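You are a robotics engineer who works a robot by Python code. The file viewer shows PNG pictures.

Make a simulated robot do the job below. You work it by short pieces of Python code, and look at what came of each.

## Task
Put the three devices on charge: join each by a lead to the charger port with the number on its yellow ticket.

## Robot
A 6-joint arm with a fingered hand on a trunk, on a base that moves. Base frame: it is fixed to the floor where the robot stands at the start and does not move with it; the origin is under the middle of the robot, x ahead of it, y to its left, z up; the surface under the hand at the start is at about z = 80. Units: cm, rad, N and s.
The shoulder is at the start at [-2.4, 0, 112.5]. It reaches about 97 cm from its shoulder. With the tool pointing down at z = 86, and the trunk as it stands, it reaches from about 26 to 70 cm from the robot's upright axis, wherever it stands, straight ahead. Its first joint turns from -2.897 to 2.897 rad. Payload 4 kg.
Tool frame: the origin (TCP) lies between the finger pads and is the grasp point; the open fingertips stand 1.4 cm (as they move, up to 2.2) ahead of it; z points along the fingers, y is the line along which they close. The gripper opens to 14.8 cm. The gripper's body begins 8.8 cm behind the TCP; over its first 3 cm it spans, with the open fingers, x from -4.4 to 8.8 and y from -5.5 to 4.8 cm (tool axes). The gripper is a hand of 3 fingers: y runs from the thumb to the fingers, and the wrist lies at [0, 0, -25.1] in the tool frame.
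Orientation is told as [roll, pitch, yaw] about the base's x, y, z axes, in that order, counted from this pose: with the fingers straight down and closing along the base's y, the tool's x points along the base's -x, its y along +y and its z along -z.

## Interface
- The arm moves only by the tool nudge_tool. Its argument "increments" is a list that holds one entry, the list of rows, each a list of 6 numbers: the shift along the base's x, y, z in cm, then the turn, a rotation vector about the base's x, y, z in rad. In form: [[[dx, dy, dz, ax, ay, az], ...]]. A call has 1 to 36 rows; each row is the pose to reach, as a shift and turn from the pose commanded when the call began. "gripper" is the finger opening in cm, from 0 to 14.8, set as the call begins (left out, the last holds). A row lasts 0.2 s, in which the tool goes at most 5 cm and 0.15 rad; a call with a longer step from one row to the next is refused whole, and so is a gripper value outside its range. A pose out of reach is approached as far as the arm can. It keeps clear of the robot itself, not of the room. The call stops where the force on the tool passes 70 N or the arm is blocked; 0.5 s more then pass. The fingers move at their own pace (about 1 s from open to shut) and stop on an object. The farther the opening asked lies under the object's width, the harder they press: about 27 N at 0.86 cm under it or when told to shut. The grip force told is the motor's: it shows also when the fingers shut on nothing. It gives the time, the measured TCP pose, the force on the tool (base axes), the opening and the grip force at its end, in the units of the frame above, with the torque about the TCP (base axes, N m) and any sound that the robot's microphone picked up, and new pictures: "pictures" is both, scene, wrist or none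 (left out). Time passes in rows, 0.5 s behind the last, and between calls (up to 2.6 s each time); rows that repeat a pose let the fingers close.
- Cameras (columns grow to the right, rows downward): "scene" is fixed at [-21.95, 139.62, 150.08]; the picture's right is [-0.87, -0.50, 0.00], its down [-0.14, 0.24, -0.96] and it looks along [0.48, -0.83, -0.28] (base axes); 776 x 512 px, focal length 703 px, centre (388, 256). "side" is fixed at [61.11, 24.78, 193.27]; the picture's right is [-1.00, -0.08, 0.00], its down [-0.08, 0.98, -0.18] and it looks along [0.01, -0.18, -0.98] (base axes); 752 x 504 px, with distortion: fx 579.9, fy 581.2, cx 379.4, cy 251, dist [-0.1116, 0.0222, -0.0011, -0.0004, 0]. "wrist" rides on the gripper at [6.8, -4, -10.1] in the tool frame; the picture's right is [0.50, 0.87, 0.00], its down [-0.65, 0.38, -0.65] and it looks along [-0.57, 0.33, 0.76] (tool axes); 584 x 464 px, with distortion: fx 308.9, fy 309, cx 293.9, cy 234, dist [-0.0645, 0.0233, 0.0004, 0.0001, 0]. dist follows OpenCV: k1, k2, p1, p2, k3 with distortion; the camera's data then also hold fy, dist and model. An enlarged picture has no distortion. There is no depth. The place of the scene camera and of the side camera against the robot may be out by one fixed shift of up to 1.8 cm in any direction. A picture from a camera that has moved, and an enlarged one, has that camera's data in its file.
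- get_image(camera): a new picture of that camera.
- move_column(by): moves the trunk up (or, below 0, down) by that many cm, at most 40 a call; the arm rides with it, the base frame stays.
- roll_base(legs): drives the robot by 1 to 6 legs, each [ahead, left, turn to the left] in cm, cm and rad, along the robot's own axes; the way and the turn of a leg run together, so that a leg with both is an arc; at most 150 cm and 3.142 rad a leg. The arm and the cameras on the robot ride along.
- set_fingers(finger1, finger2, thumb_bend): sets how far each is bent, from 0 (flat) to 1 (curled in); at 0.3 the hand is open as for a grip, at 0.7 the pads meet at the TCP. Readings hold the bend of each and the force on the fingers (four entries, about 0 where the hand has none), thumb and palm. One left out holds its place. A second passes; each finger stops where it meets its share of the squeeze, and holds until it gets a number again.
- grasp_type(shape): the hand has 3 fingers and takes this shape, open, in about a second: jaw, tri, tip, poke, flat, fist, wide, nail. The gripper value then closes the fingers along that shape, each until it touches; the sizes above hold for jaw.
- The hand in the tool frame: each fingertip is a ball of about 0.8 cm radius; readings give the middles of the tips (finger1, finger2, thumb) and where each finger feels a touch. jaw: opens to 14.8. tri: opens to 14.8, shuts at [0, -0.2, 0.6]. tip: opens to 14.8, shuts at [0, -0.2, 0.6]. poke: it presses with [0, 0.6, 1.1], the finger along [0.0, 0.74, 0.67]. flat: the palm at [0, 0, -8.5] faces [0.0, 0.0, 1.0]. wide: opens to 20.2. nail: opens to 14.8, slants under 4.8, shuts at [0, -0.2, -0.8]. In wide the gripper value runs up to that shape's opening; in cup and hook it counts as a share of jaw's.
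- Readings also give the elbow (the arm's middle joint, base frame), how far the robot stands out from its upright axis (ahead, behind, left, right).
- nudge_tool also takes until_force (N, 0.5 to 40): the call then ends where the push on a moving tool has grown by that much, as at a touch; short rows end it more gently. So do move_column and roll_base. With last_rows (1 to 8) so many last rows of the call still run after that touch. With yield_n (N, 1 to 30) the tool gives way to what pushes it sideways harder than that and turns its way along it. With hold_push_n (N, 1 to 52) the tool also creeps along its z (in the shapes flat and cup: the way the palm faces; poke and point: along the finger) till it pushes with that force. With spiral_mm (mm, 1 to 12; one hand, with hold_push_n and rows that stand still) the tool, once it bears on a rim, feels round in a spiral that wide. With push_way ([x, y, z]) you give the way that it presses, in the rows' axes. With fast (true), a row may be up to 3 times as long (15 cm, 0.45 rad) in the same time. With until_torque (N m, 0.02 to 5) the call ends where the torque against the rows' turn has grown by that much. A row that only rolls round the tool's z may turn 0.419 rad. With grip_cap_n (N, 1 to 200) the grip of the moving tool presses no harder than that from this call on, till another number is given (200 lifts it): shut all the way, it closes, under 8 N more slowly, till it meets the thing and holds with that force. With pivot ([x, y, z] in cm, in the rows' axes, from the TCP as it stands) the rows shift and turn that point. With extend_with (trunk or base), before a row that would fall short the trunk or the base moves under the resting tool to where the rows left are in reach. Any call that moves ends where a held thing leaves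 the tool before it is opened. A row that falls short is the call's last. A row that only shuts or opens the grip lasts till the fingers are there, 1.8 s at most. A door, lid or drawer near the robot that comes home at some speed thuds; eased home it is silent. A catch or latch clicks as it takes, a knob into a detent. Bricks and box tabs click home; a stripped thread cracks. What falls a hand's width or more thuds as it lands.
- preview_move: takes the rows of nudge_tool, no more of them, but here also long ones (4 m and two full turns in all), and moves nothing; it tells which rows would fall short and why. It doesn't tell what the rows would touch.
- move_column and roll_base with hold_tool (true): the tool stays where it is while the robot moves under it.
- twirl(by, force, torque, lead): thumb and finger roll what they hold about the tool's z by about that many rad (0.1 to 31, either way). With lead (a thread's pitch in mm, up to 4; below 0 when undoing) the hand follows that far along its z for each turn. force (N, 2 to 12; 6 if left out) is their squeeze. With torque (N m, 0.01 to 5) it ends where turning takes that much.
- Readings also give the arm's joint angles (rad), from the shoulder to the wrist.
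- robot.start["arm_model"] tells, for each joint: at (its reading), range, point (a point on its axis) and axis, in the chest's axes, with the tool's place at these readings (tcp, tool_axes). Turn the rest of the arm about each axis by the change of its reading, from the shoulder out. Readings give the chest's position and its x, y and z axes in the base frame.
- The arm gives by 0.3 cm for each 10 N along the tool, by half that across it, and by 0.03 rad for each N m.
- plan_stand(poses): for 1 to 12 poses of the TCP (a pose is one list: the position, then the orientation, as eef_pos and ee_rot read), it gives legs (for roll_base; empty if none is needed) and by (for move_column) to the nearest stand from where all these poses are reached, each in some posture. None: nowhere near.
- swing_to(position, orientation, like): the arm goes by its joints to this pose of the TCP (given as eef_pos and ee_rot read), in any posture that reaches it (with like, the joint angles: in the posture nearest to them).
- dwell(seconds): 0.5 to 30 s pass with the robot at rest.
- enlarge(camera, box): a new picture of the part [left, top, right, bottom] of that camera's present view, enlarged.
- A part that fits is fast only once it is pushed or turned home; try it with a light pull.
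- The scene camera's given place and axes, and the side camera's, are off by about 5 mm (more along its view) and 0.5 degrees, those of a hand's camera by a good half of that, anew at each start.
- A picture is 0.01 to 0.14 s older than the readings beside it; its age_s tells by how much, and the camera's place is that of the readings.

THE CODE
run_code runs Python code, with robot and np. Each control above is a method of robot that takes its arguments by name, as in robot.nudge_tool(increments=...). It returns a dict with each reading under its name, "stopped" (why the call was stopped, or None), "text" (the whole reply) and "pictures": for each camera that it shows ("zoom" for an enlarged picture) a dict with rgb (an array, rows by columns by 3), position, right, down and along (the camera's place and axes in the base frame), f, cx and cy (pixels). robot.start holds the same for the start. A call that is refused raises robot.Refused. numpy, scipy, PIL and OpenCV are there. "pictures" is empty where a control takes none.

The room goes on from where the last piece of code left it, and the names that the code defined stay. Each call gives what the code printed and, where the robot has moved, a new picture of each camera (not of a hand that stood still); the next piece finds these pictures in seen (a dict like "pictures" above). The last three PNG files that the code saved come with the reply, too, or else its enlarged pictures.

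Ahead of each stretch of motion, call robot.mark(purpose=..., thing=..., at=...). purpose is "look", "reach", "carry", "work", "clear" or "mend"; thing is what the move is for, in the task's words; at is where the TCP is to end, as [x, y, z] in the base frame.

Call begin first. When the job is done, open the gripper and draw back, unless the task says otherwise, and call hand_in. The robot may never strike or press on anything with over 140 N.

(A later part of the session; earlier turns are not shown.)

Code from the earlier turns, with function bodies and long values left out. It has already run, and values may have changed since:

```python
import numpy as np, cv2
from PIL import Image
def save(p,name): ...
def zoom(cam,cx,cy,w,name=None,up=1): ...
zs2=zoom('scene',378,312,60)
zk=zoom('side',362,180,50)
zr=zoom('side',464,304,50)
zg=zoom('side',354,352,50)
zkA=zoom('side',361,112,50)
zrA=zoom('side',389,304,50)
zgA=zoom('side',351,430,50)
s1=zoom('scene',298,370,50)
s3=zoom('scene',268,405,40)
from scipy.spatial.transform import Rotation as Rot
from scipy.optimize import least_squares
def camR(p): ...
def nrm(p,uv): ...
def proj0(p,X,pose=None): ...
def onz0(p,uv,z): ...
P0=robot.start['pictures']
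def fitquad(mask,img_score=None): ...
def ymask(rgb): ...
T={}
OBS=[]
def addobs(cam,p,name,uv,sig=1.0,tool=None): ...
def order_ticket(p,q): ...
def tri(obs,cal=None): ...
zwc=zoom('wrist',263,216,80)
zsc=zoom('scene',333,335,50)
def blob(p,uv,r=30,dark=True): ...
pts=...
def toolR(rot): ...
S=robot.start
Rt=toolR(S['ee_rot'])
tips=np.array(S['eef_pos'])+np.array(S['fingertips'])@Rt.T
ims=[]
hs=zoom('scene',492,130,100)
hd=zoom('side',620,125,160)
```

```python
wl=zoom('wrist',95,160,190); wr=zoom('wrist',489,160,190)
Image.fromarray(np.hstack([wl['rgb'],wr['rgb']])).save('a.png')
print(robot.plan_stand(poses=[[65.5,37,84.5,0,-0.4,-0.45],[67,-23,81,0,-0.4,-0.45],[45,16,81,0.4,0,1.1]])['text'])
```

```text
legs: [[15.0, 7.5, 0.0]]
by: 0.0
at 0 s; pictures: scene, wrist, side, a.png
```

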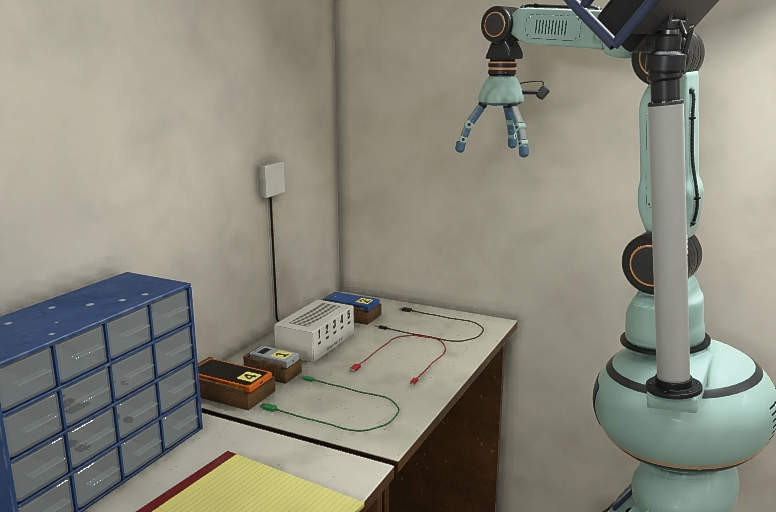

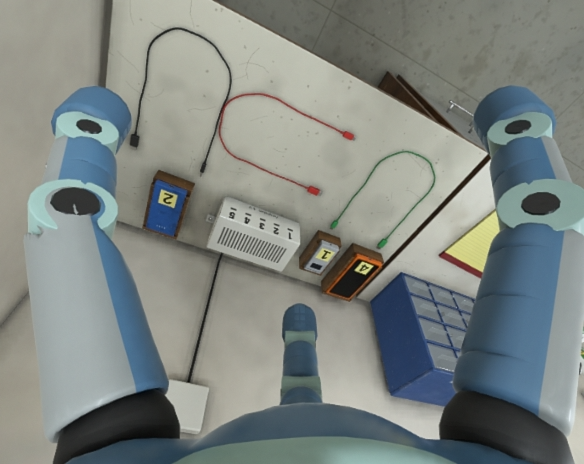

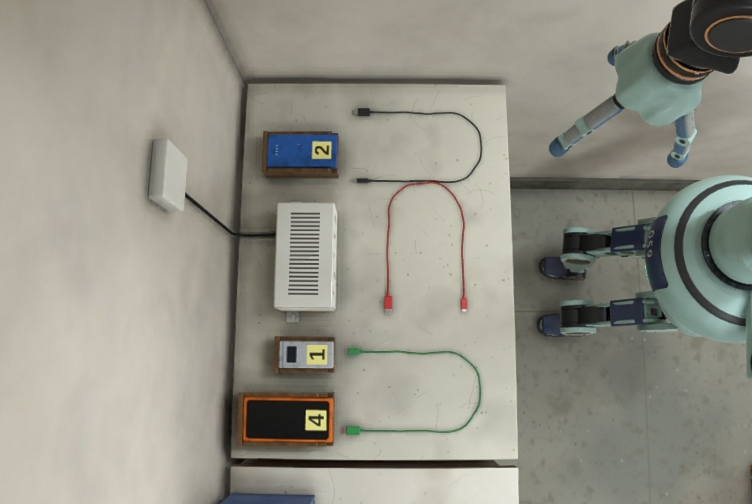

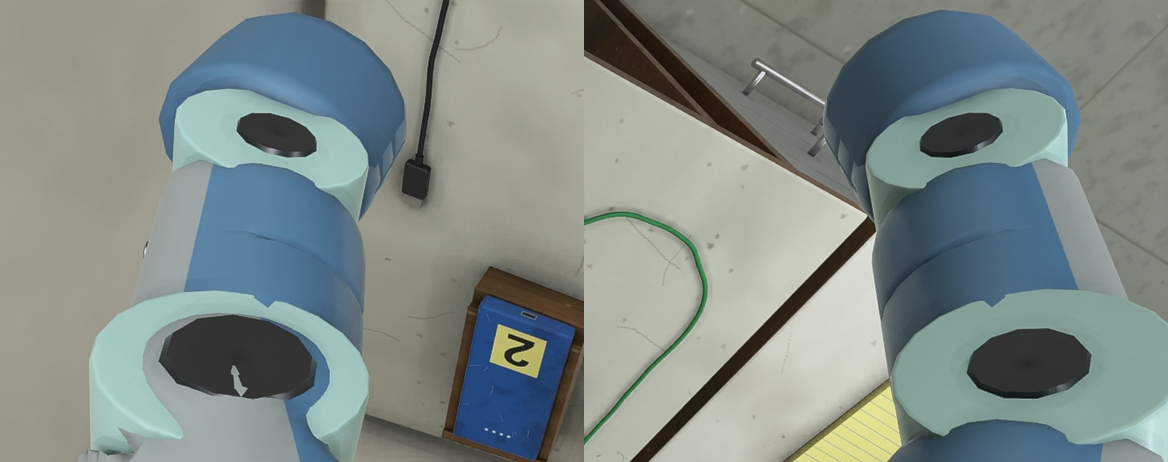

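```python
E={'f1':np.array([np.sqrt(3)/2,.5,0]),'f2':np.array([-np.sqrt(3)/2,.5,0]),'th':np.array([0,-1.,0])}
def tang(k): return np.array([-E[k][1],E[k][0],0])
HOBS=[]
def addh(cam,p,uv,fing,side,key,tcp,Rt,sig=1.5):
    HOBS.append(dict(cam=cam,C=np.array(p['position'],float),R=camR(p),n=nrm(p,uv)[0],f=p['f'],fing=fing,side=side,key=key,tcp=np.array(tcp),Rt=Rt,sig=sig))
tcp0=np.array(S['eef_pos'])
for cam,p,uv,fg,sd,key in [('scene',hs,(421/2,426/2),'f2',-1,'a2'),('scene',hs,(330/2,659/2),'f2',-1,'a3'),
    ('scene',hs,(1156/2,467/2),'f1',1,'a2'),('scene',hs,(1204/2,718/2),'f1',1,'a3'),('scene',hs,(1141/2,600/2),'th',1,'a3'),
    ('side',hd,(448/2,584/2),'f2',-1,'a2'),('side',hd,(278/2,711/2),'f2',-1,'a3'),('side',hd,(1313/2,652/2),'f1',1,'a2'),('side',hd,(1262/2,787/2),'f1',1,'a3'),
    ('wrist',wl,(276,134),'th',1,'a3'),('wrist',wr,(961-584,134),'f1',-1,'a3'),('wrist',wr,(1028-584,361),'f1',-1,'a2')]:
    addh(cam,p,uv,fg,sd,key,tcp0,Rt,2.0 if cam!='wrist' else 3.0)
CAL={'scene':np.zeros(6),'side':np.zeros(6),'wrist':np.zeros(6)}
def cal(cam,C,R,c=None):
    c=CAL[cam] if c is None else c
    dR=Rot.from_rotvec(c[3:]).as_matrix()
    if cam=='wrist': return C+R@c[:3],R@dR
    return C+c[:3],R@dR
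PTS={}; HP={'a2':np.array([6.2,-4.2,1.0]),'a3':np.array([7.6,-1.3,0.9])}
EXTRA=[]
def BA(verbose=True):
    names=sorted({o['name'] for o in OBS if sum(q['name']==o['name'] for q in OBS)>1})
    for n in names:
        if n not in PTS: PTS[n]=tri([o for o in OBS if o['name']==n],cal)
    hk=sorted(HP)
    x0=np.r_[CAL['scene'],CAL['side'],CAL['wrist'],np.zeros(3),np.concatenate([HP[k] for k in hk]),np.concatenate([PTS[n] for n in names])]
    idx={n:i for i,n in enumerate(names)}
    oo=[o for o in OBS if o['name'] in idx]
    def unpack(x):
        c={'scene':x[0:6],'side':x[6:12],'wrist':x[12:18]}
        hp={k:x[21+3*i:24+3*i] for i,k in enumerate(hk)}
        return c,x[18:21],hp,x[21+3*len(hk):].reshape(-1,3)
    def res(x,split=False):
        c,sh,hp,P=unpack(x)
        dR={k:Rot.from_rotvec(v[3:]).as_matrix() for k,v in c.items()}
        def one(o,X):
            C=o['C']+(o['R']@c['wrist'][:3] if o['cam']=='wrist' else c[o['cam']][:3]); R=o['R']@dR[o['cam']]
            Y=(X-C)@R
            s=np.hypot(o['sig']/o['f'],(np.hypot(0.0006,0.02/Y[2]) if o['cam']=='wrist' else 0.0001) )
            if 'fing' in o: s=np.hypot(s,0.03/Y[2])
            return (Y[:2]/Y[2]-o['n'])/s
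        r1=[one(o,P[idx[o['name']]]) for o in oo]
        r2=[]
        for o in HOBS:
            h=hp[o['key']]
            Xt=h if o['fing'] is None else h[0]*E[o['fing']]+np.array([0,0,h[1]])+o['side']*h[2]*tang(o['fing'])
            r2.append(one(o,o['tcp']+o['Rt']@Xt))
        pr=[(c['scene'][:3]-sh)/0.4,(c['side'][:3]-sh)/0.4,sh/1.0,c['wrist'][:3]/0.25,c['scene'][3:]/0.007,c['side'][3:]/0.007,c['wrist'][3:]/0.005]
        g=lambda n:P[idx[n]]
        for t in ('t1','t2','t4'):
            zz=np.array([g(t+k)[2] for k in ('fl','fr','nl','nr')]); pr.append((zz-zz.mean())/0.01)
        zz=np.array([g('c%d'%i)[2] for i in range(1,6)]); pr.append((zz-zz.mean())/0.005)
        for fn in EXTRA: pr.append(np.atleast_1d(fn(g,hp)))
        if split: return r1,r2,pr
        return np.concatenate(r1+r2+pr)
    s=least_squares(res,x0,x_scale=np.where((np.arange(len(x0))<18)&(np.arange(len(x0))%6>2),0.01,1.0),loss='soft_l1',f_scale=3)
    c,sh,hp,P=unpack(s.x)
    for k in c: CAL[k]=c[k].copy()
    for k in hp: HP[k]=hp[k].copy()
    for n in names: PTS[n]=P[idx[n]].copy()
    r1,r2,pr=res(s.x,True)
    cov=np.linalg.pinv(s.jac.T@s.jac); sd=np.sqrt(np.diag(cov))
    if verbose:
        np.set_printoptions(precision=3,suppress=True,linewidth=150)
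        print('cost',s.cost,'n',len(s.fun)); print({k:np.round(v,4) for k,v in CAL.items()},'shift',sh,HP)
        print('bad',[(o['cam'],o['name'],np.round(r,1)) for o,r in zip(oo,r1) if np.abs(r).max()>2.5],[(o['cam'],o['fing'],o['key'],np.round(r,1)) for o,r in zip(HOBS,r2) if np.abs(r).max()>2.5])
        for n in ['c1','c2','c4','c5','d1','d2','d4']:
            print(n,PTS[n],sd[21+3*len(hk)+3*idx[n]:][:3])
BA()
```

```text
cost 3.6261164385485545 n 166
{'scene': array([-0.304, -0.696,  0.499,  0.002, -0.005, -0.004]), 'side': array([-0.471, -0.738,  0.965,  0.001,  0.003, -0.001]), 'wrist': array([-0.354,  0.002,  0.057, -0.002, -0.001,  0.001])} shift [-0.358 -0.665  0.676] {'a2': array([ 6.669, -4.451,  0.908]), 'a3': array([ 7.822, -1.254,  0.838])}
bad [] []
c1 [69.765 13.347 83.887] [0.211 0.157 0.38 ]
c2 [70.03   9.762 83.887] [0.211 0.158 0.38 ]
c4 [70.572  2.585 83.887] [0.213 0.165 0.38 ]
c5 [70.836 -1.008 83.887] [0.215 0.171 0.38 ]
d1 [68.927 24.622 83.898] [0.21  0.178 0.383]
d2 [ 71.908 -15.264  83.868] [0.236 0.201 0.39 ]
d4 [68.039 36.591 83.905] [0.216 0.204 0.388]
at 0 s; pictures: none, as the robot has not moved
```

```python
def pose(cam,p): return cal(cam,np.array(p['position'],float),camR(p))
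def proj(cam,p,X): return proj0(p,X,pose(cam,p))
def ray(cam,p,uv):
    C,R=pose(cam,p); n=nrm(p,uv); d=np.c_[n,np.ones(len(n))]@R.T
    return C,d/np.linalg.norm(d,axis=1,keepdims=True)
def onz(cam,p,uv,z):
    C,d=ray(cam,p,uv); return C+d*((z-C[2])/d[:,2:3])
def tri2(*a):
    A=np.zeros((3,3));b=np.zeros(3)
    for cam,p,uv in a:
        C,d=ray(cam,p,uv); d=d[0]; M=np.eye(3)-np.outer(d,d); A+=M; b+=M@C
    X=np.linalg.solve(A,b)
    return X,[np.round(proj(cam,p,X)[0]-uv,1) for cam,p,uv in a]
def zoomat(cam,X,w,name=None):
    p0=seen[cam] if cam!='wrist' else robot.get_image(camera='wrist')['pictures']['wrist']
    uv=proj(cam,p0,X)[0]
    W,H={'scene':(776,512),'side':(752,504),'wrist':(584,464)}[cam]
    h=w*H/W
    uv=np.clip(uv,[w/2,h/2],[W-w/2,H-h/2])
    return zoom(cam,uv[0],uv[1],w,name)
p=zoomat('scene',tips[1],24); im=p['rgb'].copy()
u=proj('scene',p,tips[1])[0]; C,R=pose('scene',p); r=0.8*p['f']/((tips[1]-C)@R[:,2])
cv2.circle(im,(int(u[0]),int(u[1])),int(r),(255,0,0),1)
p=zoomat('scene',tips[0],24); im2=p['rgb'].copy()
u=proj('scene',p,tips[0])[0]; r=0.8*p['f']/((tips[0]-C)@R[:,2])
cv2.circle(im2,(int(u[0]),int(u[1])),int(r),(255,0,0),1)
Image.fromarray(np.hstack([im,im2])).save('a.png')
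# green A: strain relief end
print(tri2(('side',zgA,(560,260)),('scene',s3,(548,331))))
print(tri2(('side',zg,(505,247)),('scene',s1,(660,414))))
print(tri2(('side',zk,(197,262)),('scene',zs2,(339,436))))
# block feet
print('table', onz('scene',s3,(77,346),80), onz('scene',s1,(196,468),80))
for nm,p,b,z in [('rA',zrA,[(303,134),(423,134),(423,329),(303,329),(362,398)],80.5),('rC',zr,[(325,169),(421,167),(424,332),(328,333),(377,383)],80.4),('gA',zgA,[(311,194),(509,196),(507,325),(309,323),(240,258)],80.5),('gC',zg,[(287,197),(454,199),(452,294),(285,292),(235,244)],80.4),('kA',zkA,[(328,194),(509,194),(508,296),(327,296),(262,252)],80.7),('kJ',zk,[(300,227),(471,227),(470,283),(299,283),(197,262)],80.8)]:
    W=onz('side',p,b,z); print(nm,W[:4].mean(0),[round(np.linalg.norm(W[i]-W[(i+1)%4]),2) for i in range(4)],'tip',W[4],np.linalg.norm(W[4]-W[:4].mean(0)))
```

```text
(array([62.222, 38.561, 80.132]), [array([ 0.5, -0.3]), array([-0.6, -0. ])])
(array([63.624, 23.62 , 80.054]), [array([ 0.6, -0.4]), array([-0.7,  0. ])])
(array([ 69.113, -10.543,  80.074]), [array([ 0.4, -0.3]), array([-0.3,  0. ])])
table [[67.304 41.726 80.   ]] [[68.361 28.271 80.   ]]
rA [59.424 13.728 80.5  ] [np.float64(1.6), np.float64(2.59), np.float64(1.59), np.float64(2.59)] tip [59.27  15.932 80.5  ] 2.2091218539269475
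rC [44.497 12.823 80.4  ] [np.float64(1.28), np.float64(2.2), np.float64(1.28), np.float64(2.18)] tip [44.371 14.582 80.4  ] 1.7629408971130374
gA [64.192 38.666 80.5  ] [np.float64(2.59), np.float64(1.62), np.float64(2.59), np.float64(1.62)] tip [66.397 38.822 80.5  ] 2.2103195036506187
gC [65.395 23.747 80.4  ] [np.float64(2.19), np.float64(1.23), np.float64(2.19), np.float64(1.23)] tip [67.154 23.867 80.4  ] 1.763217675733114
kA [ 67.508 -25.581  80.7  ] [np.float64(2.56), np.float64(1.53), np.float64(2.55), np.float64(1.53)] tip [ 69.696 -25.3    80.7  ] 2.20625110867042
kJ [ 66.492 -10.625  80.8  ] [np.float64(2.36), np.float64(0.8), np.float64(2.35), np.float64(0.8)] tip [ 69.065 -10.319  80.8  ] 2.5904689760422603
at 0 s; pictures: a.png
```

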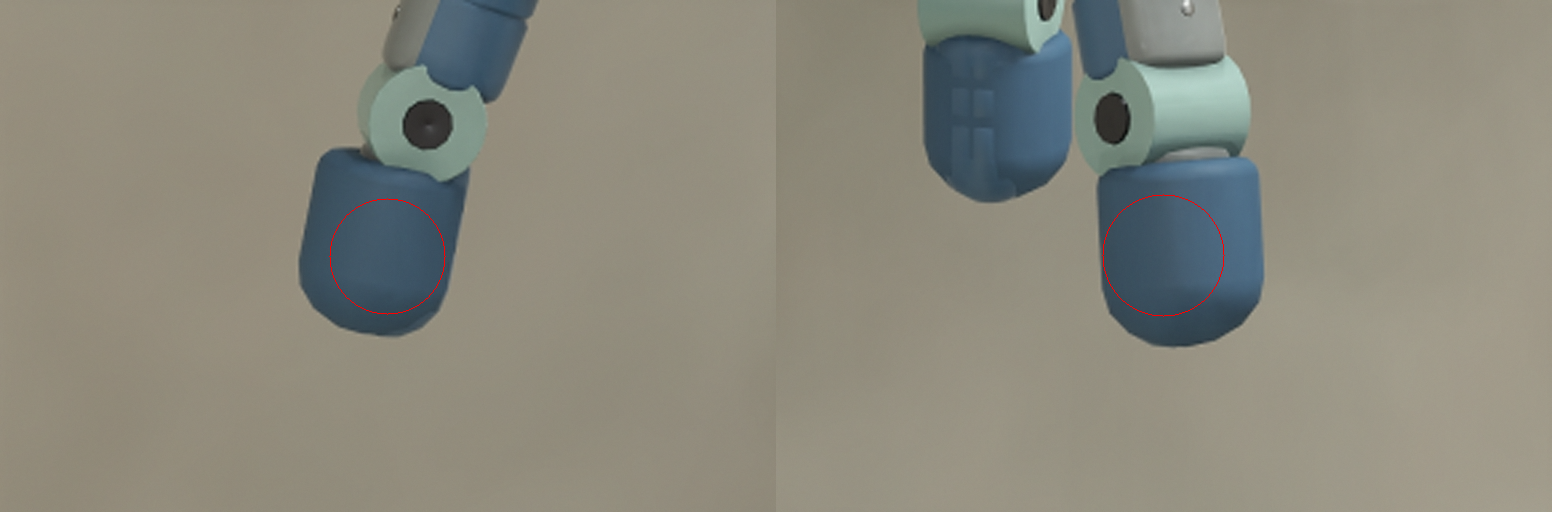

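```python
LAST=dict(S)
def keep(r,show=True):
    global LAST
    LAST=r
    if show: print(r['text'])
    return r
robot.mark(purpose='reach',thing="red lead's big plug",at=[48.2,1.5,131.1])
r=keep(robot.roll_base(legs=[[14,7,0]]))
```

```text
t: 1.7
eef_pos: [47.75, 1.59, 131.1]
ee_rot: [-0.001, 0.001, -0.004]
contact_force: [0.3, -0.4, 0.2]
wrist_torque: [0.01, 0.0, 0.01]
gripper_width: 14.8
gripper_force: 0.1
shape: jaw
bend: [0.3, 0.3, 0.3]
finger forces: [0.0, 0.0, 0.0, 0.0, 0.0, 0.0]
fingertips: [[6.99, 4.17, 0.53], [-7.13, 4.09, 0.64], [0.05, -8.21, 0.6]]
joint angles: [0.178, -0.161, 0.0, 1.536, 0.024, 1.635, -1.747]
elbow: [13.84, 7.4, 150.08]
trunk travel left (down, up): [-27.5, 4.2]
robot x, y, heading: [13.61, 6.54, -0.003]
stands out: [42.4, 27.8, 35.2, 26.0]
chest position: [8.24, 7.2, 112.9]
chest axes: [[0.9912, -0.0032, -0.1327], [0.0031, 1.0, -0.0004], [0.1327, 0.0, 0.9912]]
at 2 s; pictures: scene, wrist, side
```

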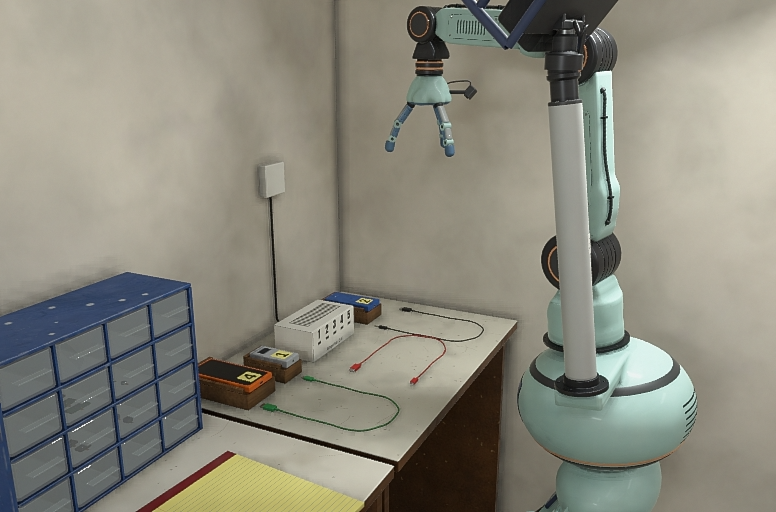

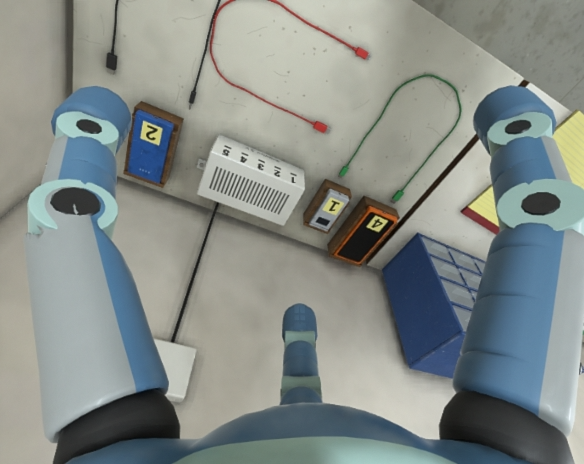

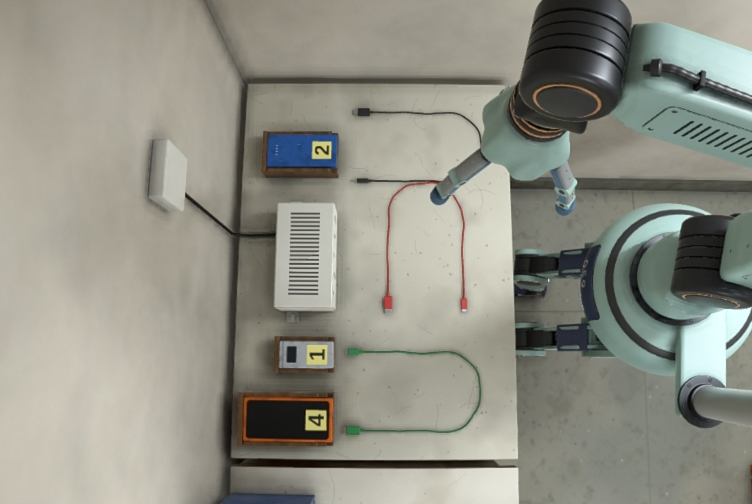

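```python
DIM={'scene':(776,512),'side':(752,504),'wrist':(584,464)}
def zoomX(cam,p0,X,cm):
    C,R=pose(cam,p0); d=(np.array(X)-C)@R[:,2]
    if d<2: return None
    W,H=DIM[cam]; w=float(np.clip(cm*p0['f']/d,20,W*0.9)); h=w*H/W
    uv=proj(cam,p0,X)[0]
    if not(5<uv[0]<W-5 and 5<uv[1]<H-5): return None
    uv=np.clip(uv,[w/2,h/2],[W-w/2,H-h/2])
    return zoom(cam,uv[0],uv[1],w)
def wrist_obs(tickets=('t1','t2','t4'),ports=('c1','c2','c3','c4','c5','d1','d2','d4'),tol=0.5):
    p0=robot.get_image(camera='wrist')['pictures']['wrist']; C,R=pose('wrist',p0); got=[]
    for t in tickets:
        ks=[t+k for k in ('fl','fr','nl','nr')]; X=np.array([PTS[k] for k in ks])
        p=zoomX('wrist',p0,X.mean(0),9)
        if p is None: continue
        try: q=fitquad(ymask(p['rgb']))
        except Exception as e: continue
        pr=proj('wrist',p,X); sc=p['f']/((X.mean(0)-C)@R[:,2])
        j=[np.argmin(np.linalg.norm(q-a,axis=1)) for a in pr]; e=(q[j]-pr)/sc
        if len(set(j))==4 and np.abs(e).max()<tol and np.abs(e-e.mean(0)).max()<0.08:
            for k,u in zip(ks,q[j]): addobs('wrist',p,k,u,1.5)
            got.append((t,np.round(e.mean(0),2)))
        else: got.append((t,'no'))
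    for n in ports:
        p=zoomX('wrist',p0,PTS[n],5)
        if p is None: continue
        u=proj('wrist',p,PTS[n])[0]; sc=p['f']/((PTS[n]-C)@R[:,2])
        g=cv2.GaussianBlur(p['rgb'].max(2).astype(float),(0,0),1.0)
        r=int(1.0*sc); sub=g[max(int(u[1])-r,0):int(u[1])+r,max(int(u[0])-r,0):int(u[0])+r]
        if sub.size==0: continue
        th=(np.percentile(sub,0.7)+np.percentile(sub,70))/2
        k,lab,st,ce=cv2.connectedComponentsWithStats((g<th).astype(np.uint8),connectivity=4)
        d=PTS[n]-C; d/=np.linalg.norm(d); area={'c':1.3*0.52,'1':0.13,'2':0.9*0.33,'4':0.9*0.33}[n[0] if n[0]=='c' else n[1]]*abs(d[0])*sc**2/(d@R[:,2])
        c=[(np.linalg.norm(ce[i]-u)/sc,i) for i in range(1,k) if 0.6*area<st[i,4]<1.5*area]
        if c and min(c)[0]<tol:
            i=min(c)[1]; addobs('wrist',p,n,ce[i],1.5); got.append((n,np.round((ce[i]-u)/sc,2),round(st[i,4]/area,2)))
        else: got.append((n,'no'))
    print(got)
def hand_obs(lst):
    tcp=np.array(LAST['eef_pos']); Rt=toolR(LAST['ee_rot']); ims=[]
    for cam,fg,sd,key in lst:
        h=HP[key]; X=tcp+Rt@(h[0]*E[fg]+np.array([0,0,h[1]])+sd*h[2]*tang(fg))
        p=zoomX(cam,P0[cam],X,5); u=proj(cam,p,X)[0]
        g=cv2.GaussianBlur(p['rgb'].max(2).astype(float),(0,0),2.0)
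        k,lab,st,ce=cv2.connectedComponentsWithStats((g<88).astype(np.uint8),connectivity=4)
        i=min([(np.linalg.norm(ce[i]-u),i) for i in range(1,k) if st[i,4]>300])[1]
        im=p['rgb'].copy(); cv2.circle(im,tuple(int(a) for a in ce[i]),4,(255,0,0),2); cv2.circle(im,tuple(int(a) for a in u),4,(0,255,0),2)
        ims.append(cv2.resize(im,(380,250))); addh(cam,p,ce[i],fg,sd,key,tcp,Rt,3)
    return ims
wrist_obs()
ims=hand_obs([(c,fg,sd,k) for c in ('scene','side') for fg,sd in (('f2',-1),('f1',1)) for k in ('a2','a3')])
Image.fromarray(np.vstack([np.hstack(ims[:4]),np.hstack(ims[4:])])).save('a.png')
```

```text
[('t1', array([0.18, 0.08])), ('t2', array([0.23, 0.08])), ('t4', array([0.18, 0.1 ])), ('c1', array([0.18, 0.08]), np.float64(1.27)), ('c2', array([0.18, 0.08]), np.float64(1.26)), ('c3', array([0.19, 0.07]), np.float64(1.24)), ('c4', array([0.19, 0.07]), np.float64(1.23)), ('c5', array([0.19, 0.08]), np.float64(1.22)), ('d1', array([0.18, 0.09]), np.float64(1.36)), ('d2', array([0.23, 0.08]), np.float64(1.07)), ('d4', array([0.18, 0.09]), np.float64(1.32))]
at 2 s; pictures: a.png
```

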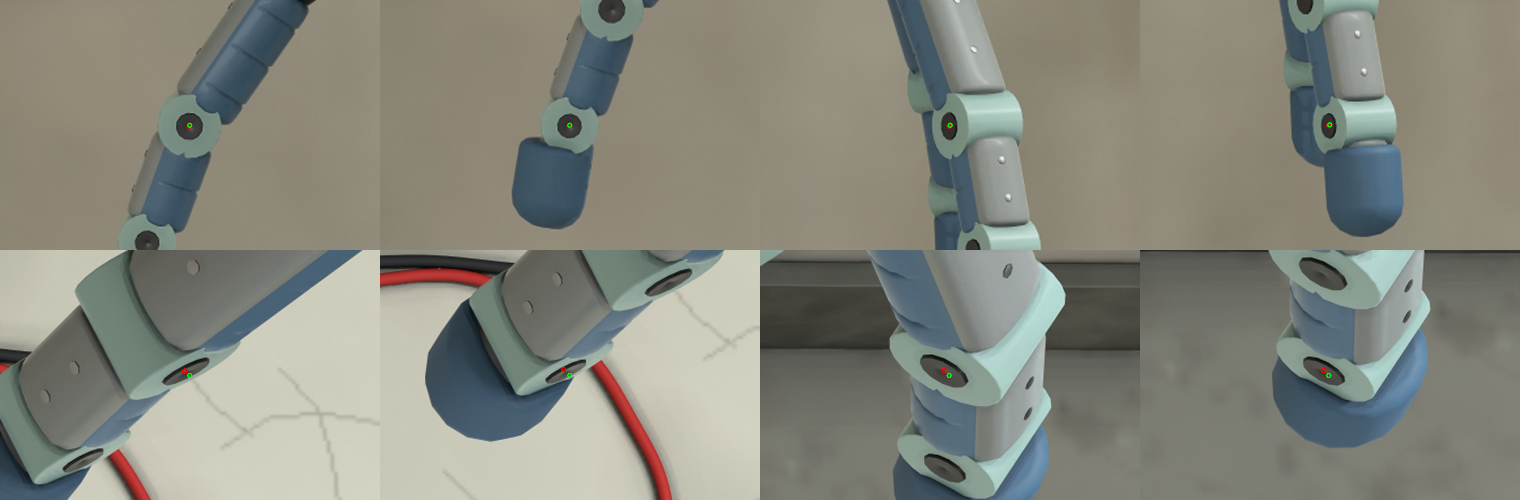

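```python
BA()
FT=np.array([-np.sqrt(3)/2,.5,0]); ZT=np.array([0,0,1.]); WT=np.cross(ZT,FT)
UP=np.array([0,0,1.])
def uvec(phi): return np.array([np.cos(phi),np.sin(phi),0])
def Rgrip(phi,th):
    u=uvec(phi); z=-UP*np.cos(th)+u*np.sin(th); f=u*np.cos(th)+UP*np.sin(th)
    return np.stack([f,np.cross(z,f),z],1)@np.stack([FT,WT,ZT],1).T
def cur(): return np.array(LAST['eef_pos'],float),toolR(LAST['ee_rot'])
def eul(R): return Rot.from_matrix(R@np.diag([-1,1,-1.])).as_euler('xyz')
from scipy.interpolate import PchipInterpolator
def path(wps,step=4.0,ang=0.12,start=None,ease=True):
    """wps: list of (pos,R). smooth path; rows relative to start"""
    p0,R0=cur() if start is None else start
    V=[np.zeros(6)]+[np.r_[np.array(p)-p0,Rot.from_matrix(R@R0.T).as_rotvec()] for p,R in wps]
    V=np.array(V); d=np.diff(V,axis=0)
    L=np.maximum(np.linalg.norm(d[:,:3],axis=1)/step,np.linalg.norm(d[:,3:],axis=1)/ang)+1e-6
    s=np.r_[0,np.cumsum(L)]; f=PchipInterpolator(s,V) 
    ss=np.linspace(0,s[-1],600); D=np.diff(f(ss),axis=0)
    a=np.r_[0,np.cumsum(np.maximum(np.linalg.norm(D[:,:3],axis=1)/step,np.linalg.norm(D[:,3:],axis=1)/ang)+1e-9)]
    n=int(np.ceil(a[-1]))+(2 if ease and a[-1]>2 else 0); n=max(n,1)
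    w=np.ones(n)
    if ease and n>4: w[0]=0.4; w[-1]=0.3; w[-2]=0.7; w[1]=0.8
    t=np.cumsum(w)/w.sum()*a[-1]
    return [[float(x) for x in f(np.interp(k,a,ss))] for k in t]
def go(wps,step=4.0,ang=0.12,show=True,start=None,**kw):
    rows=path(wps,step,ang,start)
    return keep(robot.nudge_tool(increments=[rows],**kw),show)
PHI=np.arctan2(PTS['c5'][0]-PTS['c1'][0],PTS['c1'][1]-PTS['c5'][1]); print('PHI',np.degrees(PHI))
TH=np.radians(25)
p0,R0=cur()
for nm,X,ph in [('rA',(59.4,13,81),PHI+np.pi/2),('rC',(44.5,12.5,81),PHI+np.pi/2),('c2',(68.5,10,84.5),PHI),('d4',(66.5,36.5,84.5),PHI),('d2',(70.5,-15.3,84.5),PHI),('kA',(67,-25.6,81),PHI+0.05)]:
    R=Rgrip(ph,TH)
    print(nm,robot.preview_move(increments=[[list(np.r_[np.array(X)-p0,Rot.from_matrix(R@R0.T).as_rotvec()])]])['text'])
```

```text
cost 26.543446857905938 n 222
{'scene': array([-1.723, -0.872,  0.547,  0.002, -0.014, -0.003]), 'side': array([-0.828, -0.648,  1.211, -0.002, -0.002, -0.009]), 'wrist': array([-0.423, -0.007,  0.009, -0.005,  0.004, -0.006])} shift [-1.169 -0.704  0.809] {'a2': array([ 6.693, -4.462,  0.923]), 'a3': array([ 7.848, -1.251,  0.833])}
bad [] []
c1 [69.808 13.802 83.908] [0.077 0.101 0.267]
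c2 [70.103 10.213 83.908] [0.078 0.103 0.267]
c4 [70.706  3.029 83.908] [0.082 0.108 0.267]
c5 [71.    -0.565 83.908] [0.085 0.111 0.267]
d1 [68.865 25.098 83.94 ] [0.079 0.107 0.269]
d2 [ 72.199 -14.834  83.871] [0.096 0.121 0.274]
d4 [67.865 37.089 83.964] [0.082 0.112 0.273]
PHI 4.742287746950817
rA would fall short: row 1 (row 1: joint 6 at its end (1 is at the shoulder); short by 11.6 cm and 0.279 rad; another posture of the arm reaches the last pose; with extend_with the robot looks for a place from which the rows are in reach)
fingertips at the last pose, as now bent (base frame): [[52.5, 8.8, 78.7], [58.7, 20.5, 83.9], [66.7, 10.0, 78.7]]
rC would fall short: row 1 (row 1: joint 6 at its end (1 is at the shoulder); short by 15.3 cm and 0.367 rad; another posture of the arm reaches the last pose; with extend_with the robot looks for a place from which the rows are in reach)
fingertips at the last pose, as now bent (base frame): [[37.6, 8.3, 78.7], [43.8, 20.0, 83.9], [51.8, 9.5, 78.7]]
c2 would fall short: row 1 (row 1: the arm can't take that pose from this posture; short by 0.6 cm and 0.0 rad; another posture of the arm reaches the last pose; with extend_with the robot looks for a place from which the rows are in reach)
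fingertips at the last pose, as now bent (base frame): [[64.4, 16.6, 82.2], [76.1, 10.5, 87.4], [65.6, 2.5, 82.2]]
d4 every row is in reach
fingertips at the last pose, as now bent (base frame): [[62.4, 43.1, 82.2], [74.1, 37.0, 87.4], [63.6, 29.0, 82.2]]
d2 every row is in reach
fingertips at the last pose, as now bent (base frame): [[66.4, -8.7, 82.2], [78.1, -14.8, 87.4], [67.6, -22.8, 82.2]]
kA every row is in reach
fingertips at the last pose, as now bent (base frame): [[62.5, -19.2, 78.7], [74.5, -24.7, 83.9], [64.4, -33.2, 78.7]]
at 2 s; pictures: scene, wrist, side
```

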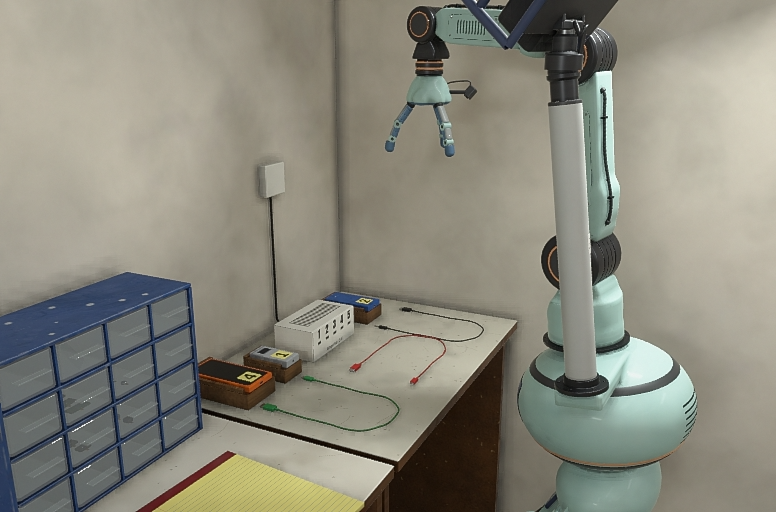

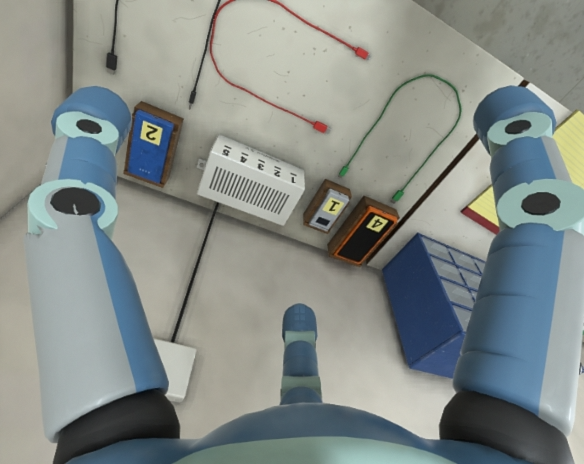

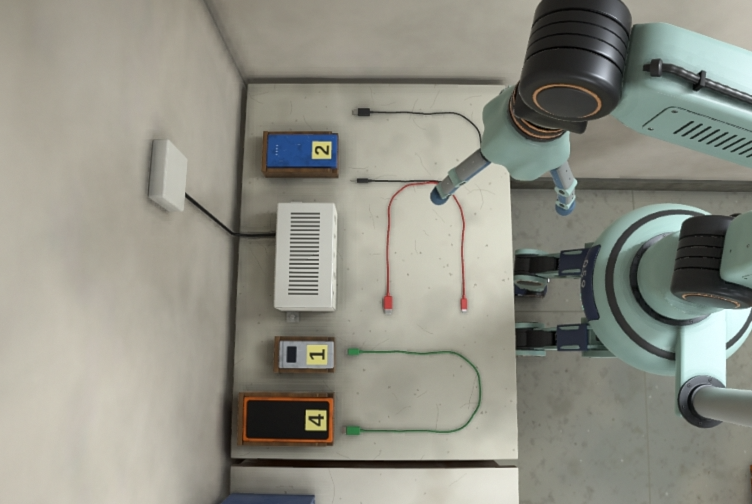

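```python
for o in OBS+HOBS:
    if o['cam']=='wrist' or 'fing' in o:
        key=o['tcp'][0] if 'fing' in o else o['C'][0]+7
        o['view']=0 if key<40 else 1
VIEW={0:dict(tcp=tcp0,e=np.zeros(6)),1:dict(tcp=np.array(LAST['eef_pos']),e=np.zeros(6))}
def curview():
    t=np.array(LAST['eef_pos'])
    for k,v in VIEW.items():
        if np.allclose(v['tcp'],t): return k
    k=len(VIEW); VIEW[k]=dict(tcp=t,e=np.zeros(6)); return k
def addobs(cam,p,name,uv,sig=1.0):
    o=dict(cam=cam,C=np.array(p['position'],float),R=camR(p),n=nrm(p,uv)[0],f=p['f'],name=name,sig=sig)
    if cam=='wrist': o['view']=curview()
    OBS.append(o)
def addh(cam,p,uv,fing,side,key,tcp,Rt,sig=1.5):
    HOBS.append(dict(cam=cam,C=np.array(p['position'],float),R=camR(p),n=nrm(p,uv)[0],f=p['f'],fing=fing,side=side,key=key,tcp=np.array(tcp),Rt=Rt,sig=sig,view=curview()))
def BA(verbose=True):
    names=sorted({o['name'] for o in OBS if sum(q['name']==o['name'] for q in OBS)>1})
    for n in names:
        if n not in PTS: PTS[n]=tri([o for o in OBS if o['name']==n],cal)
    hk=sorted(HP); vk=sorted(VIEW); nv=len(vk)
    x0=np.r_[CAL['scene'],CAL['side'],CAL['wrist'],np.concatenate([VIEW[k]['e'] for k in vk]),np.zeros(3),np.concatenate([HP[k] for k in hk]),np.concatenate([PTS[n] for n in names])]
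    o1=18+6*nv; o2=o1+3+3*len(hk)
    idx={n:i for i,n in enumerate(names)}
    oo=[o for o in OBS if o['name'] in idx]
    def unpack(x):
        c={'scene':x[0:6],'side':x[6:12],'wrist':x[12:18]}
        hp={k:x[o1+3+3*i:o1+6+3*i] for i,k in enumerate(hk)}
        return c,x[18:o1].reshape(-1,6),x[o1:o1+3],hp,x[o2:].reshape(-1,3)
    def res(x,split=False):
        c,ve,sh,hp,P=unpack(x)
        dR={k:Rot.from_rotvec(v[3:]).as_matrix() for k,v in c.items()}
        vR=Rot.from_rotvec(ve[:,3:]).as_matrix()
        def one(o,X):
            C=o['C']+(o['R']@c['wrist'][:3] if o['cam']=='wrist' else c[o['cam']][:3]); R=o['R']@dR[o['cam']]
            if o['cam']=='wrist' and 'fing' not in o:
                v=o['view']; t=VIEW[v]['tcp']; C=t+ve[v,:3]+vR[v]@(C-t); R=vR[v]@R
            Y=(X-C)@R
            s=np.hypot(o['sig']/o['f'],0.0001)
            if 'fing' in o: s=np.hypot(s,0.03/Y[2])
            return (Y[:2]/Y[2]-o['n'])/s
        r1=[one(o,P[idx[o['name']]]) for o in oo]
        r2=[]
        for o in HOBS:
            h=hp[o['key']]
            Xt=h if o['fing'] is None else h[0]*E[o['fing']]+np.array([0,0,h[1]])+o['side']*h[2]*tang(o['fing'])
            if o['cam']=='wrist': X=o['tcp']+o['Rt']@Xt
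            else: X=o['tcp']+ve[o['view'],:3]+vR[o['view']]@o['Rt']@Xt
            r2.append(one(o,X))
        pr=[(c['scene'][:3]-sh)/0.4,(c['side'][:3]-sh)/0.4,sh/1.0,c['wrist'][:3]/0.25,c['scene'][3:]/0.006,c['side'][3:]/0.006,c['wrist'][3:]/0.004,(ve/np.array([.05]*3+[.0015]*3)).ravel()]
        g=lambda n:P[idx[n]]
        for t in ('t1','t2','t4'):
            zz=np.array([g(t+k)[2] for k in ('fl','fr','nl','nr')]); pr.append((zz-zz.mean())/0.01)
        zz=np.array([g(n)[2] for n in ['c1','c2','c3','c4','c5','d1','d2','d4']]); pr.append((zz-zz.mean())/0.01)
        for fn in EXTRA: pr.append(np.atleast_1d(fn(g,hp)))
        if split: return r1,r2,pr
        return np.concatenate(r1+r2+pr)
    ii=np.arange(len(x0))
    s=least_squares(res,x0,x_scale=np.where((ii<o1)&(ii%6>2),0.01,1.0),loss='soft_l1',f_scale=3,max_nfev=12)
    c,ve,sh,hp,P=unpack(s.x)
    for k in c: CAL[k]=c[k].copy()
    for k in hp: HP[k]=hp[k].copy()
    for k in vk: VIEW[k]['e']=ve[k].copy()
    for n in names: PTS[n]=P[idx[n]].copy()
    r1,r2,pr=res(s.x,True)
    cov=np.linalg.pinv(s.jac.T@s.jac); sd=np.sqrt(np.diag(cov))
    if verbose:
        print('cost',s.cost,'n',len(s.fun)); print({k:np.round(v,4) for k,v in CAL.items()},'shift',sh,HP); print(np.round(ve,4))
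        print('bad',[(o['cam'],o['name'],np.round(r,1)) for o,r in zip(oo,r1) if np.abs(r).max()>2.5],[(o['cam'],o['fing'],o['key'],np.round(r,1)) for o,r in zip(HOBS,r2) if np.abs(r).max()>2.5])
        for n in ['c1','c2','c4','c5','d1','d2','d4']:
            print(n,PTS[n],sd[o2+3*idx[n]:][:3])
BA()
FT=E['f1'].copy(); WT=np.cross(ZT,FT)
robot.mark(purpose='reach',thing="red lead's big plug",at=[47.8,1.6,111.1])
r=keep(robot.move_column(by=-20))
```

```text
cost 7.86308385237383 n 237
{'scene': array([-0.525, -0.668,  0.484,  0.002, -0.006, -0.004]), 'side': array([-0.64 , -0.64 ,  0.917,  0.002,  0.001, -0.002]), 'wrist': array([-0.342,  0.003,  0.052, -0.001, -0.002, -0.   ])} shift [-0.54  -0.606  0.647] {'a2': array([ 6.674, -4.442,  0.925]), 'a3': array([ 7.828, -1.244,  0.843])}
[[-0.019  0.038 -0.003  0.001 -0.     0.   ]
 [ 0.02  -0.036  0.002 -0.001  0.    -0.   ]]
bad [] []
c1 [69.765 13.366 83.837] [0.143 0.103 0.319]
c2 [70.036  9.777 83.837] [0.144 0.101 0.319]
c4 [70.587  2.596 83.837] [0.146 0.103 0.319]
c5 [70.856 -0.996 83.838] [0.147 0.106 0.319]
d1 [68.922 24.641 83.838] [0.144 0.116 0.319]
d2 [ 71.934 -15.255  83.836] [0.156 0.133 0.32 ]
d4 [68.023 36.61  83.837] [0.148 0.14  0.32 ]
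t: 4.7
eef_pos: [47.73, 1.46, 111.12]
ee_rot: [-0.001, 0.003, -0.004]
contact_force: [-0.3, -0.5, 0.4]
wrist_torque: [-0.01, -0.03, 0.01]
gripper_width: 14.8
gripper_force: 0.0
shape: jaw
bend: [0.3, 0.3, 0.3]
finger forces: [0.0, 0.0, 0.0, 0.1, 0.0, 0.0]
fingertips: [[6.99, 4.17, 0.53], [-7.13, 4.09, 0.64], [0.05, -8.21, 0.6]]
joint angles: [0.209, -0.244, 0.0, 1.515, 0.047, 1.649, -1.772]
elbow: [14.24, 7.99, 129.58]
trunk travel left (down, up): [-7.5, 24.2]
robot x, y, heading: [13.65, 6.56, -0.003]
stands out: [42.3, 31.7, 35.2, 26.0]
chest position: [8.07, 7.17, 92.94]
chest axes: [[0.9741, -0.003, -0.226], [0.0031, 1.0, 0.0], [0.226, -0.0007, 0.9741]]
at 5 s; pictures: scene, wrist, side
```

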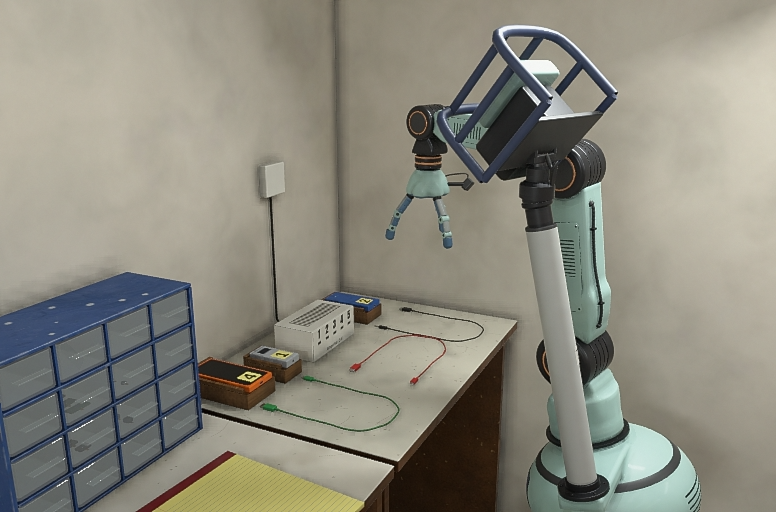

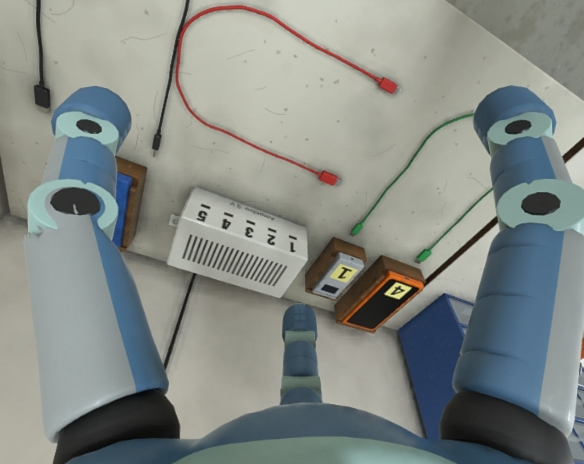

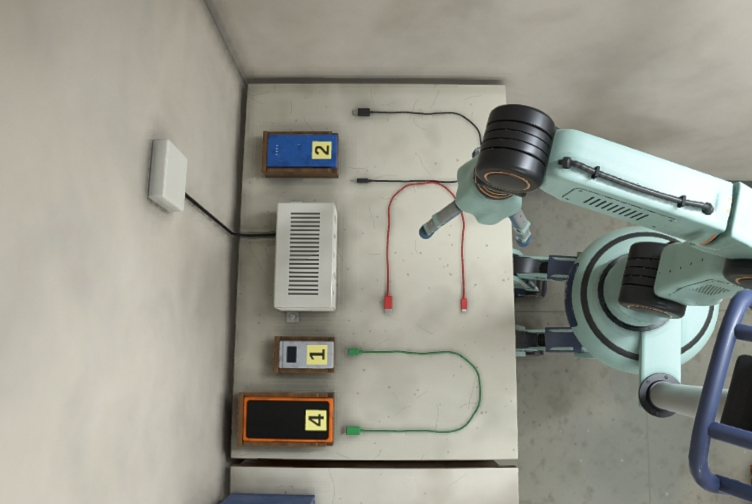

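```python
wrist_obs()
ims=hand_obs([(c,fg,sd,k) for c in ('scene',) for fg,sd in (('f2',-1),('f1',1)) for k in ('a2','a3')]+[('side','f2',-1,'a2'),('side','f2',-1,'a3')])
BA()
def onplane(cam,p,uv,X,n):
    C,d=ray(cam,p,uv); return C+d*(((X-C)@n)/(d@n))[:,None]
def rectify(cam,p,X,ex,ey,w,h,sc=200):
    xs,ys=np.meshgrid((np.arange(int(w*sc))/sc-w/2),(h/2-np.arange(int(h*sc))/sc))
    Q=X+xs[...,None]*ex+ys[...,None]*ey
    C,R=pose(cam,p); Y=(Q-C)@R
    return cv2.remap(p['rgb'],(p['f']*Y[...,0]/Y[...,2]+p['cx']).astype(np.float32),(p['f']*Y[...,1]/Y[...,2]+p['cy']).astype(np.float32),cv2.INTER_CUBIC)
PHI=np.arctan2(PTS['c5'][0]-PTS['c1'][0],PTS['c1'][1]-PTS['c5'][1]); print('PHI',np.degrees(PHI))
U=uvec(PHI); LV=np.cross(UP,U)
rows=[]
for cam in ('scene','wrist'):
    rows.append(np.hstack([rectify(cam,T[cam,'t'+n[1]][0] if n[0]=='d' else (zsc if cam=='scene' else zwc),PTS[n],-LV,UP,1.8,1.2) for n in ('d2','d4','d1','c2')]))
Image.fromarray(np.vstack(rows)).save('b.png')
for t in ('t1','t2','t4'):
    d=PTS[t+'fl']+PTS[t+'fr']-PTS[t+'nl']-PTS[t+'nr']; e=PTS[t+'fl']+PTS[t+'nl']-PTS[t+'fr']-PTS[t+'nr']
    print(t,np.degrees(np.arctan2(d[1],d[0])),np.degrees(np.arctan2(-e[0],e[1])),PTS[t+'fl'][2])
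p0,R0=cur()
for nm,X,ph in [('rA',(59.4,13,81),PHI+np.pi/2),('rC',(44.5,12.5,81),PHI+np.pi/2),('c2',(68.5,10,84.5),PHI),('d4',(66.5,36.5,84.5),PHI),('d2',(70.5,-15.3,84.5),PHI),('kA',(67,-25.6,81),PHI+0.05)]:
    R=Rgrip(ph,TH); rv=Rot.from_matrix(R@R0.T).as_rotvec()
    print(nm,np.round(rv,2),robot.preview_move(increments=[[list(np.r_[np.array(X)-p0,rv])]])['text'])
```

```text
[('t1', array([0.05, 0.16])), ('t4', array([0.08, 0.17])), ('c1', array([0.03, 0.16]), np.float64(1.26)), ('c2', array([0.03, 0.16]), np.float64(1.24)), ('c3', array([0.02, 0.17]), np.float64(1.22)), ('c4', array([0.02, 0.17]), np.float64(1.22)), ('c5', array([0.02, 0.17]), np.float64(1.2)), ('d1', array([0.05, 0.16]), np.float64(1.32)), ('d2', 'no'), ('d4', array([0.08, 0.16]), np.float64(1.32))]
cost 15.714717638090912 n 285
{'scene': array([-0.667, -0.58 ,  0.446,  0.002, -0.007, -0.004]), 'side': array([-0.67 , -0.693,  0.971,  0.001,  0.   , -0.002]), 'wrist': array([-0.33 ,  0.022,  0.076,  0.   , -0.003, -0.   ])} shift [-0.62  -0.59   0.653] {'a2': array([ 6.664, -4.446,  0.903]), 'a3': array([ 7.822, -1.243,  0.826])}
[[-0.011  0.033 -0.012  0.002 -0.001  0.001]
 [ 0.037 -0.032  0.004 -0.001 -0.001  0.001]
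 [-0.023  0.     0.006 -0.001  0.002 -0.002]]
bad [] []
c1 [69.821 13.4   83.804] [0.1   0.078 0.281]
c2 [70.094  9.807 83.804] [0.1   0.076 0.281]
c4 [70.65   2.616 83.804] [0.103 0.077 0.282]
c5 [70.922 -0.98  83.805] [0.105 0.08  0.282]
d1 [68.971 24.684 83.805] [0.1   0.088 0.281]
d2 [ 72.001 -15.234  83.803] [0.115 0.098 0.282]
d4 [68.066 36.66  83.804] [0.105 0.106 0.282]
PHI 4.377585457833672
t1 4.306284036547863 4.332666886021609 84.7298111816096
t2 4.362392575526894 4.415274861958929 84.63378272974032
t4 4.3277548866445334 4.325147757194495 84.53278991693824
rA [ 0.38  0.24 -0.95] every row is in reach
fingertips at the last pose, as now bent (base frame): [[58.7, 20.7, 83.8], [66.7, 10.1, 78.7], [52.5, 9.0, 78.6]]
rC [ 0.38  0.24 -0.95] every row is in reach
fingertips at the last pose, as now bent (base frame): [[43.8, 20.2, 83.8], [51.8, 9.6, 78.7], [37.6, 8.5, 78.6]]
c2 [ 0.56 -0.13 -2.49] every row is in reach
fingertips at the last pose, as now bent (base frame): [[76.1, 10.6, 87.3], [65.5, 2.6, 82.2], [64.4, 16.8, 82.1]]
d4 [ 0.56 -0.13 -2.49] every row is in reach
fingertips at the last pose, as now bent (base frame): [[74.1, 37.1, 87.3], [63.5, 29.1, 82.2], [62.4, 43.3, 82.1]]
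d2 [ 0.56 -0.13 -2.49] every row is in reach
fingertips at the last pose, as now bent (base frame): [[78.1, -14.7, 87.3], [67.5, -22.7, 82.2], [66.4, -8.5, 82.1]]
kA [ 0.56 -0.12 -2.44] every row is in reach
fingertips at the last pose, as now bent (base frame): [[74.6, -24.6, 83.8], [64.4, -33.1, 78.7], [62.6, -19.0, 78.6]]
at 5 s; pictures: scene, wrist, side, b.png
```

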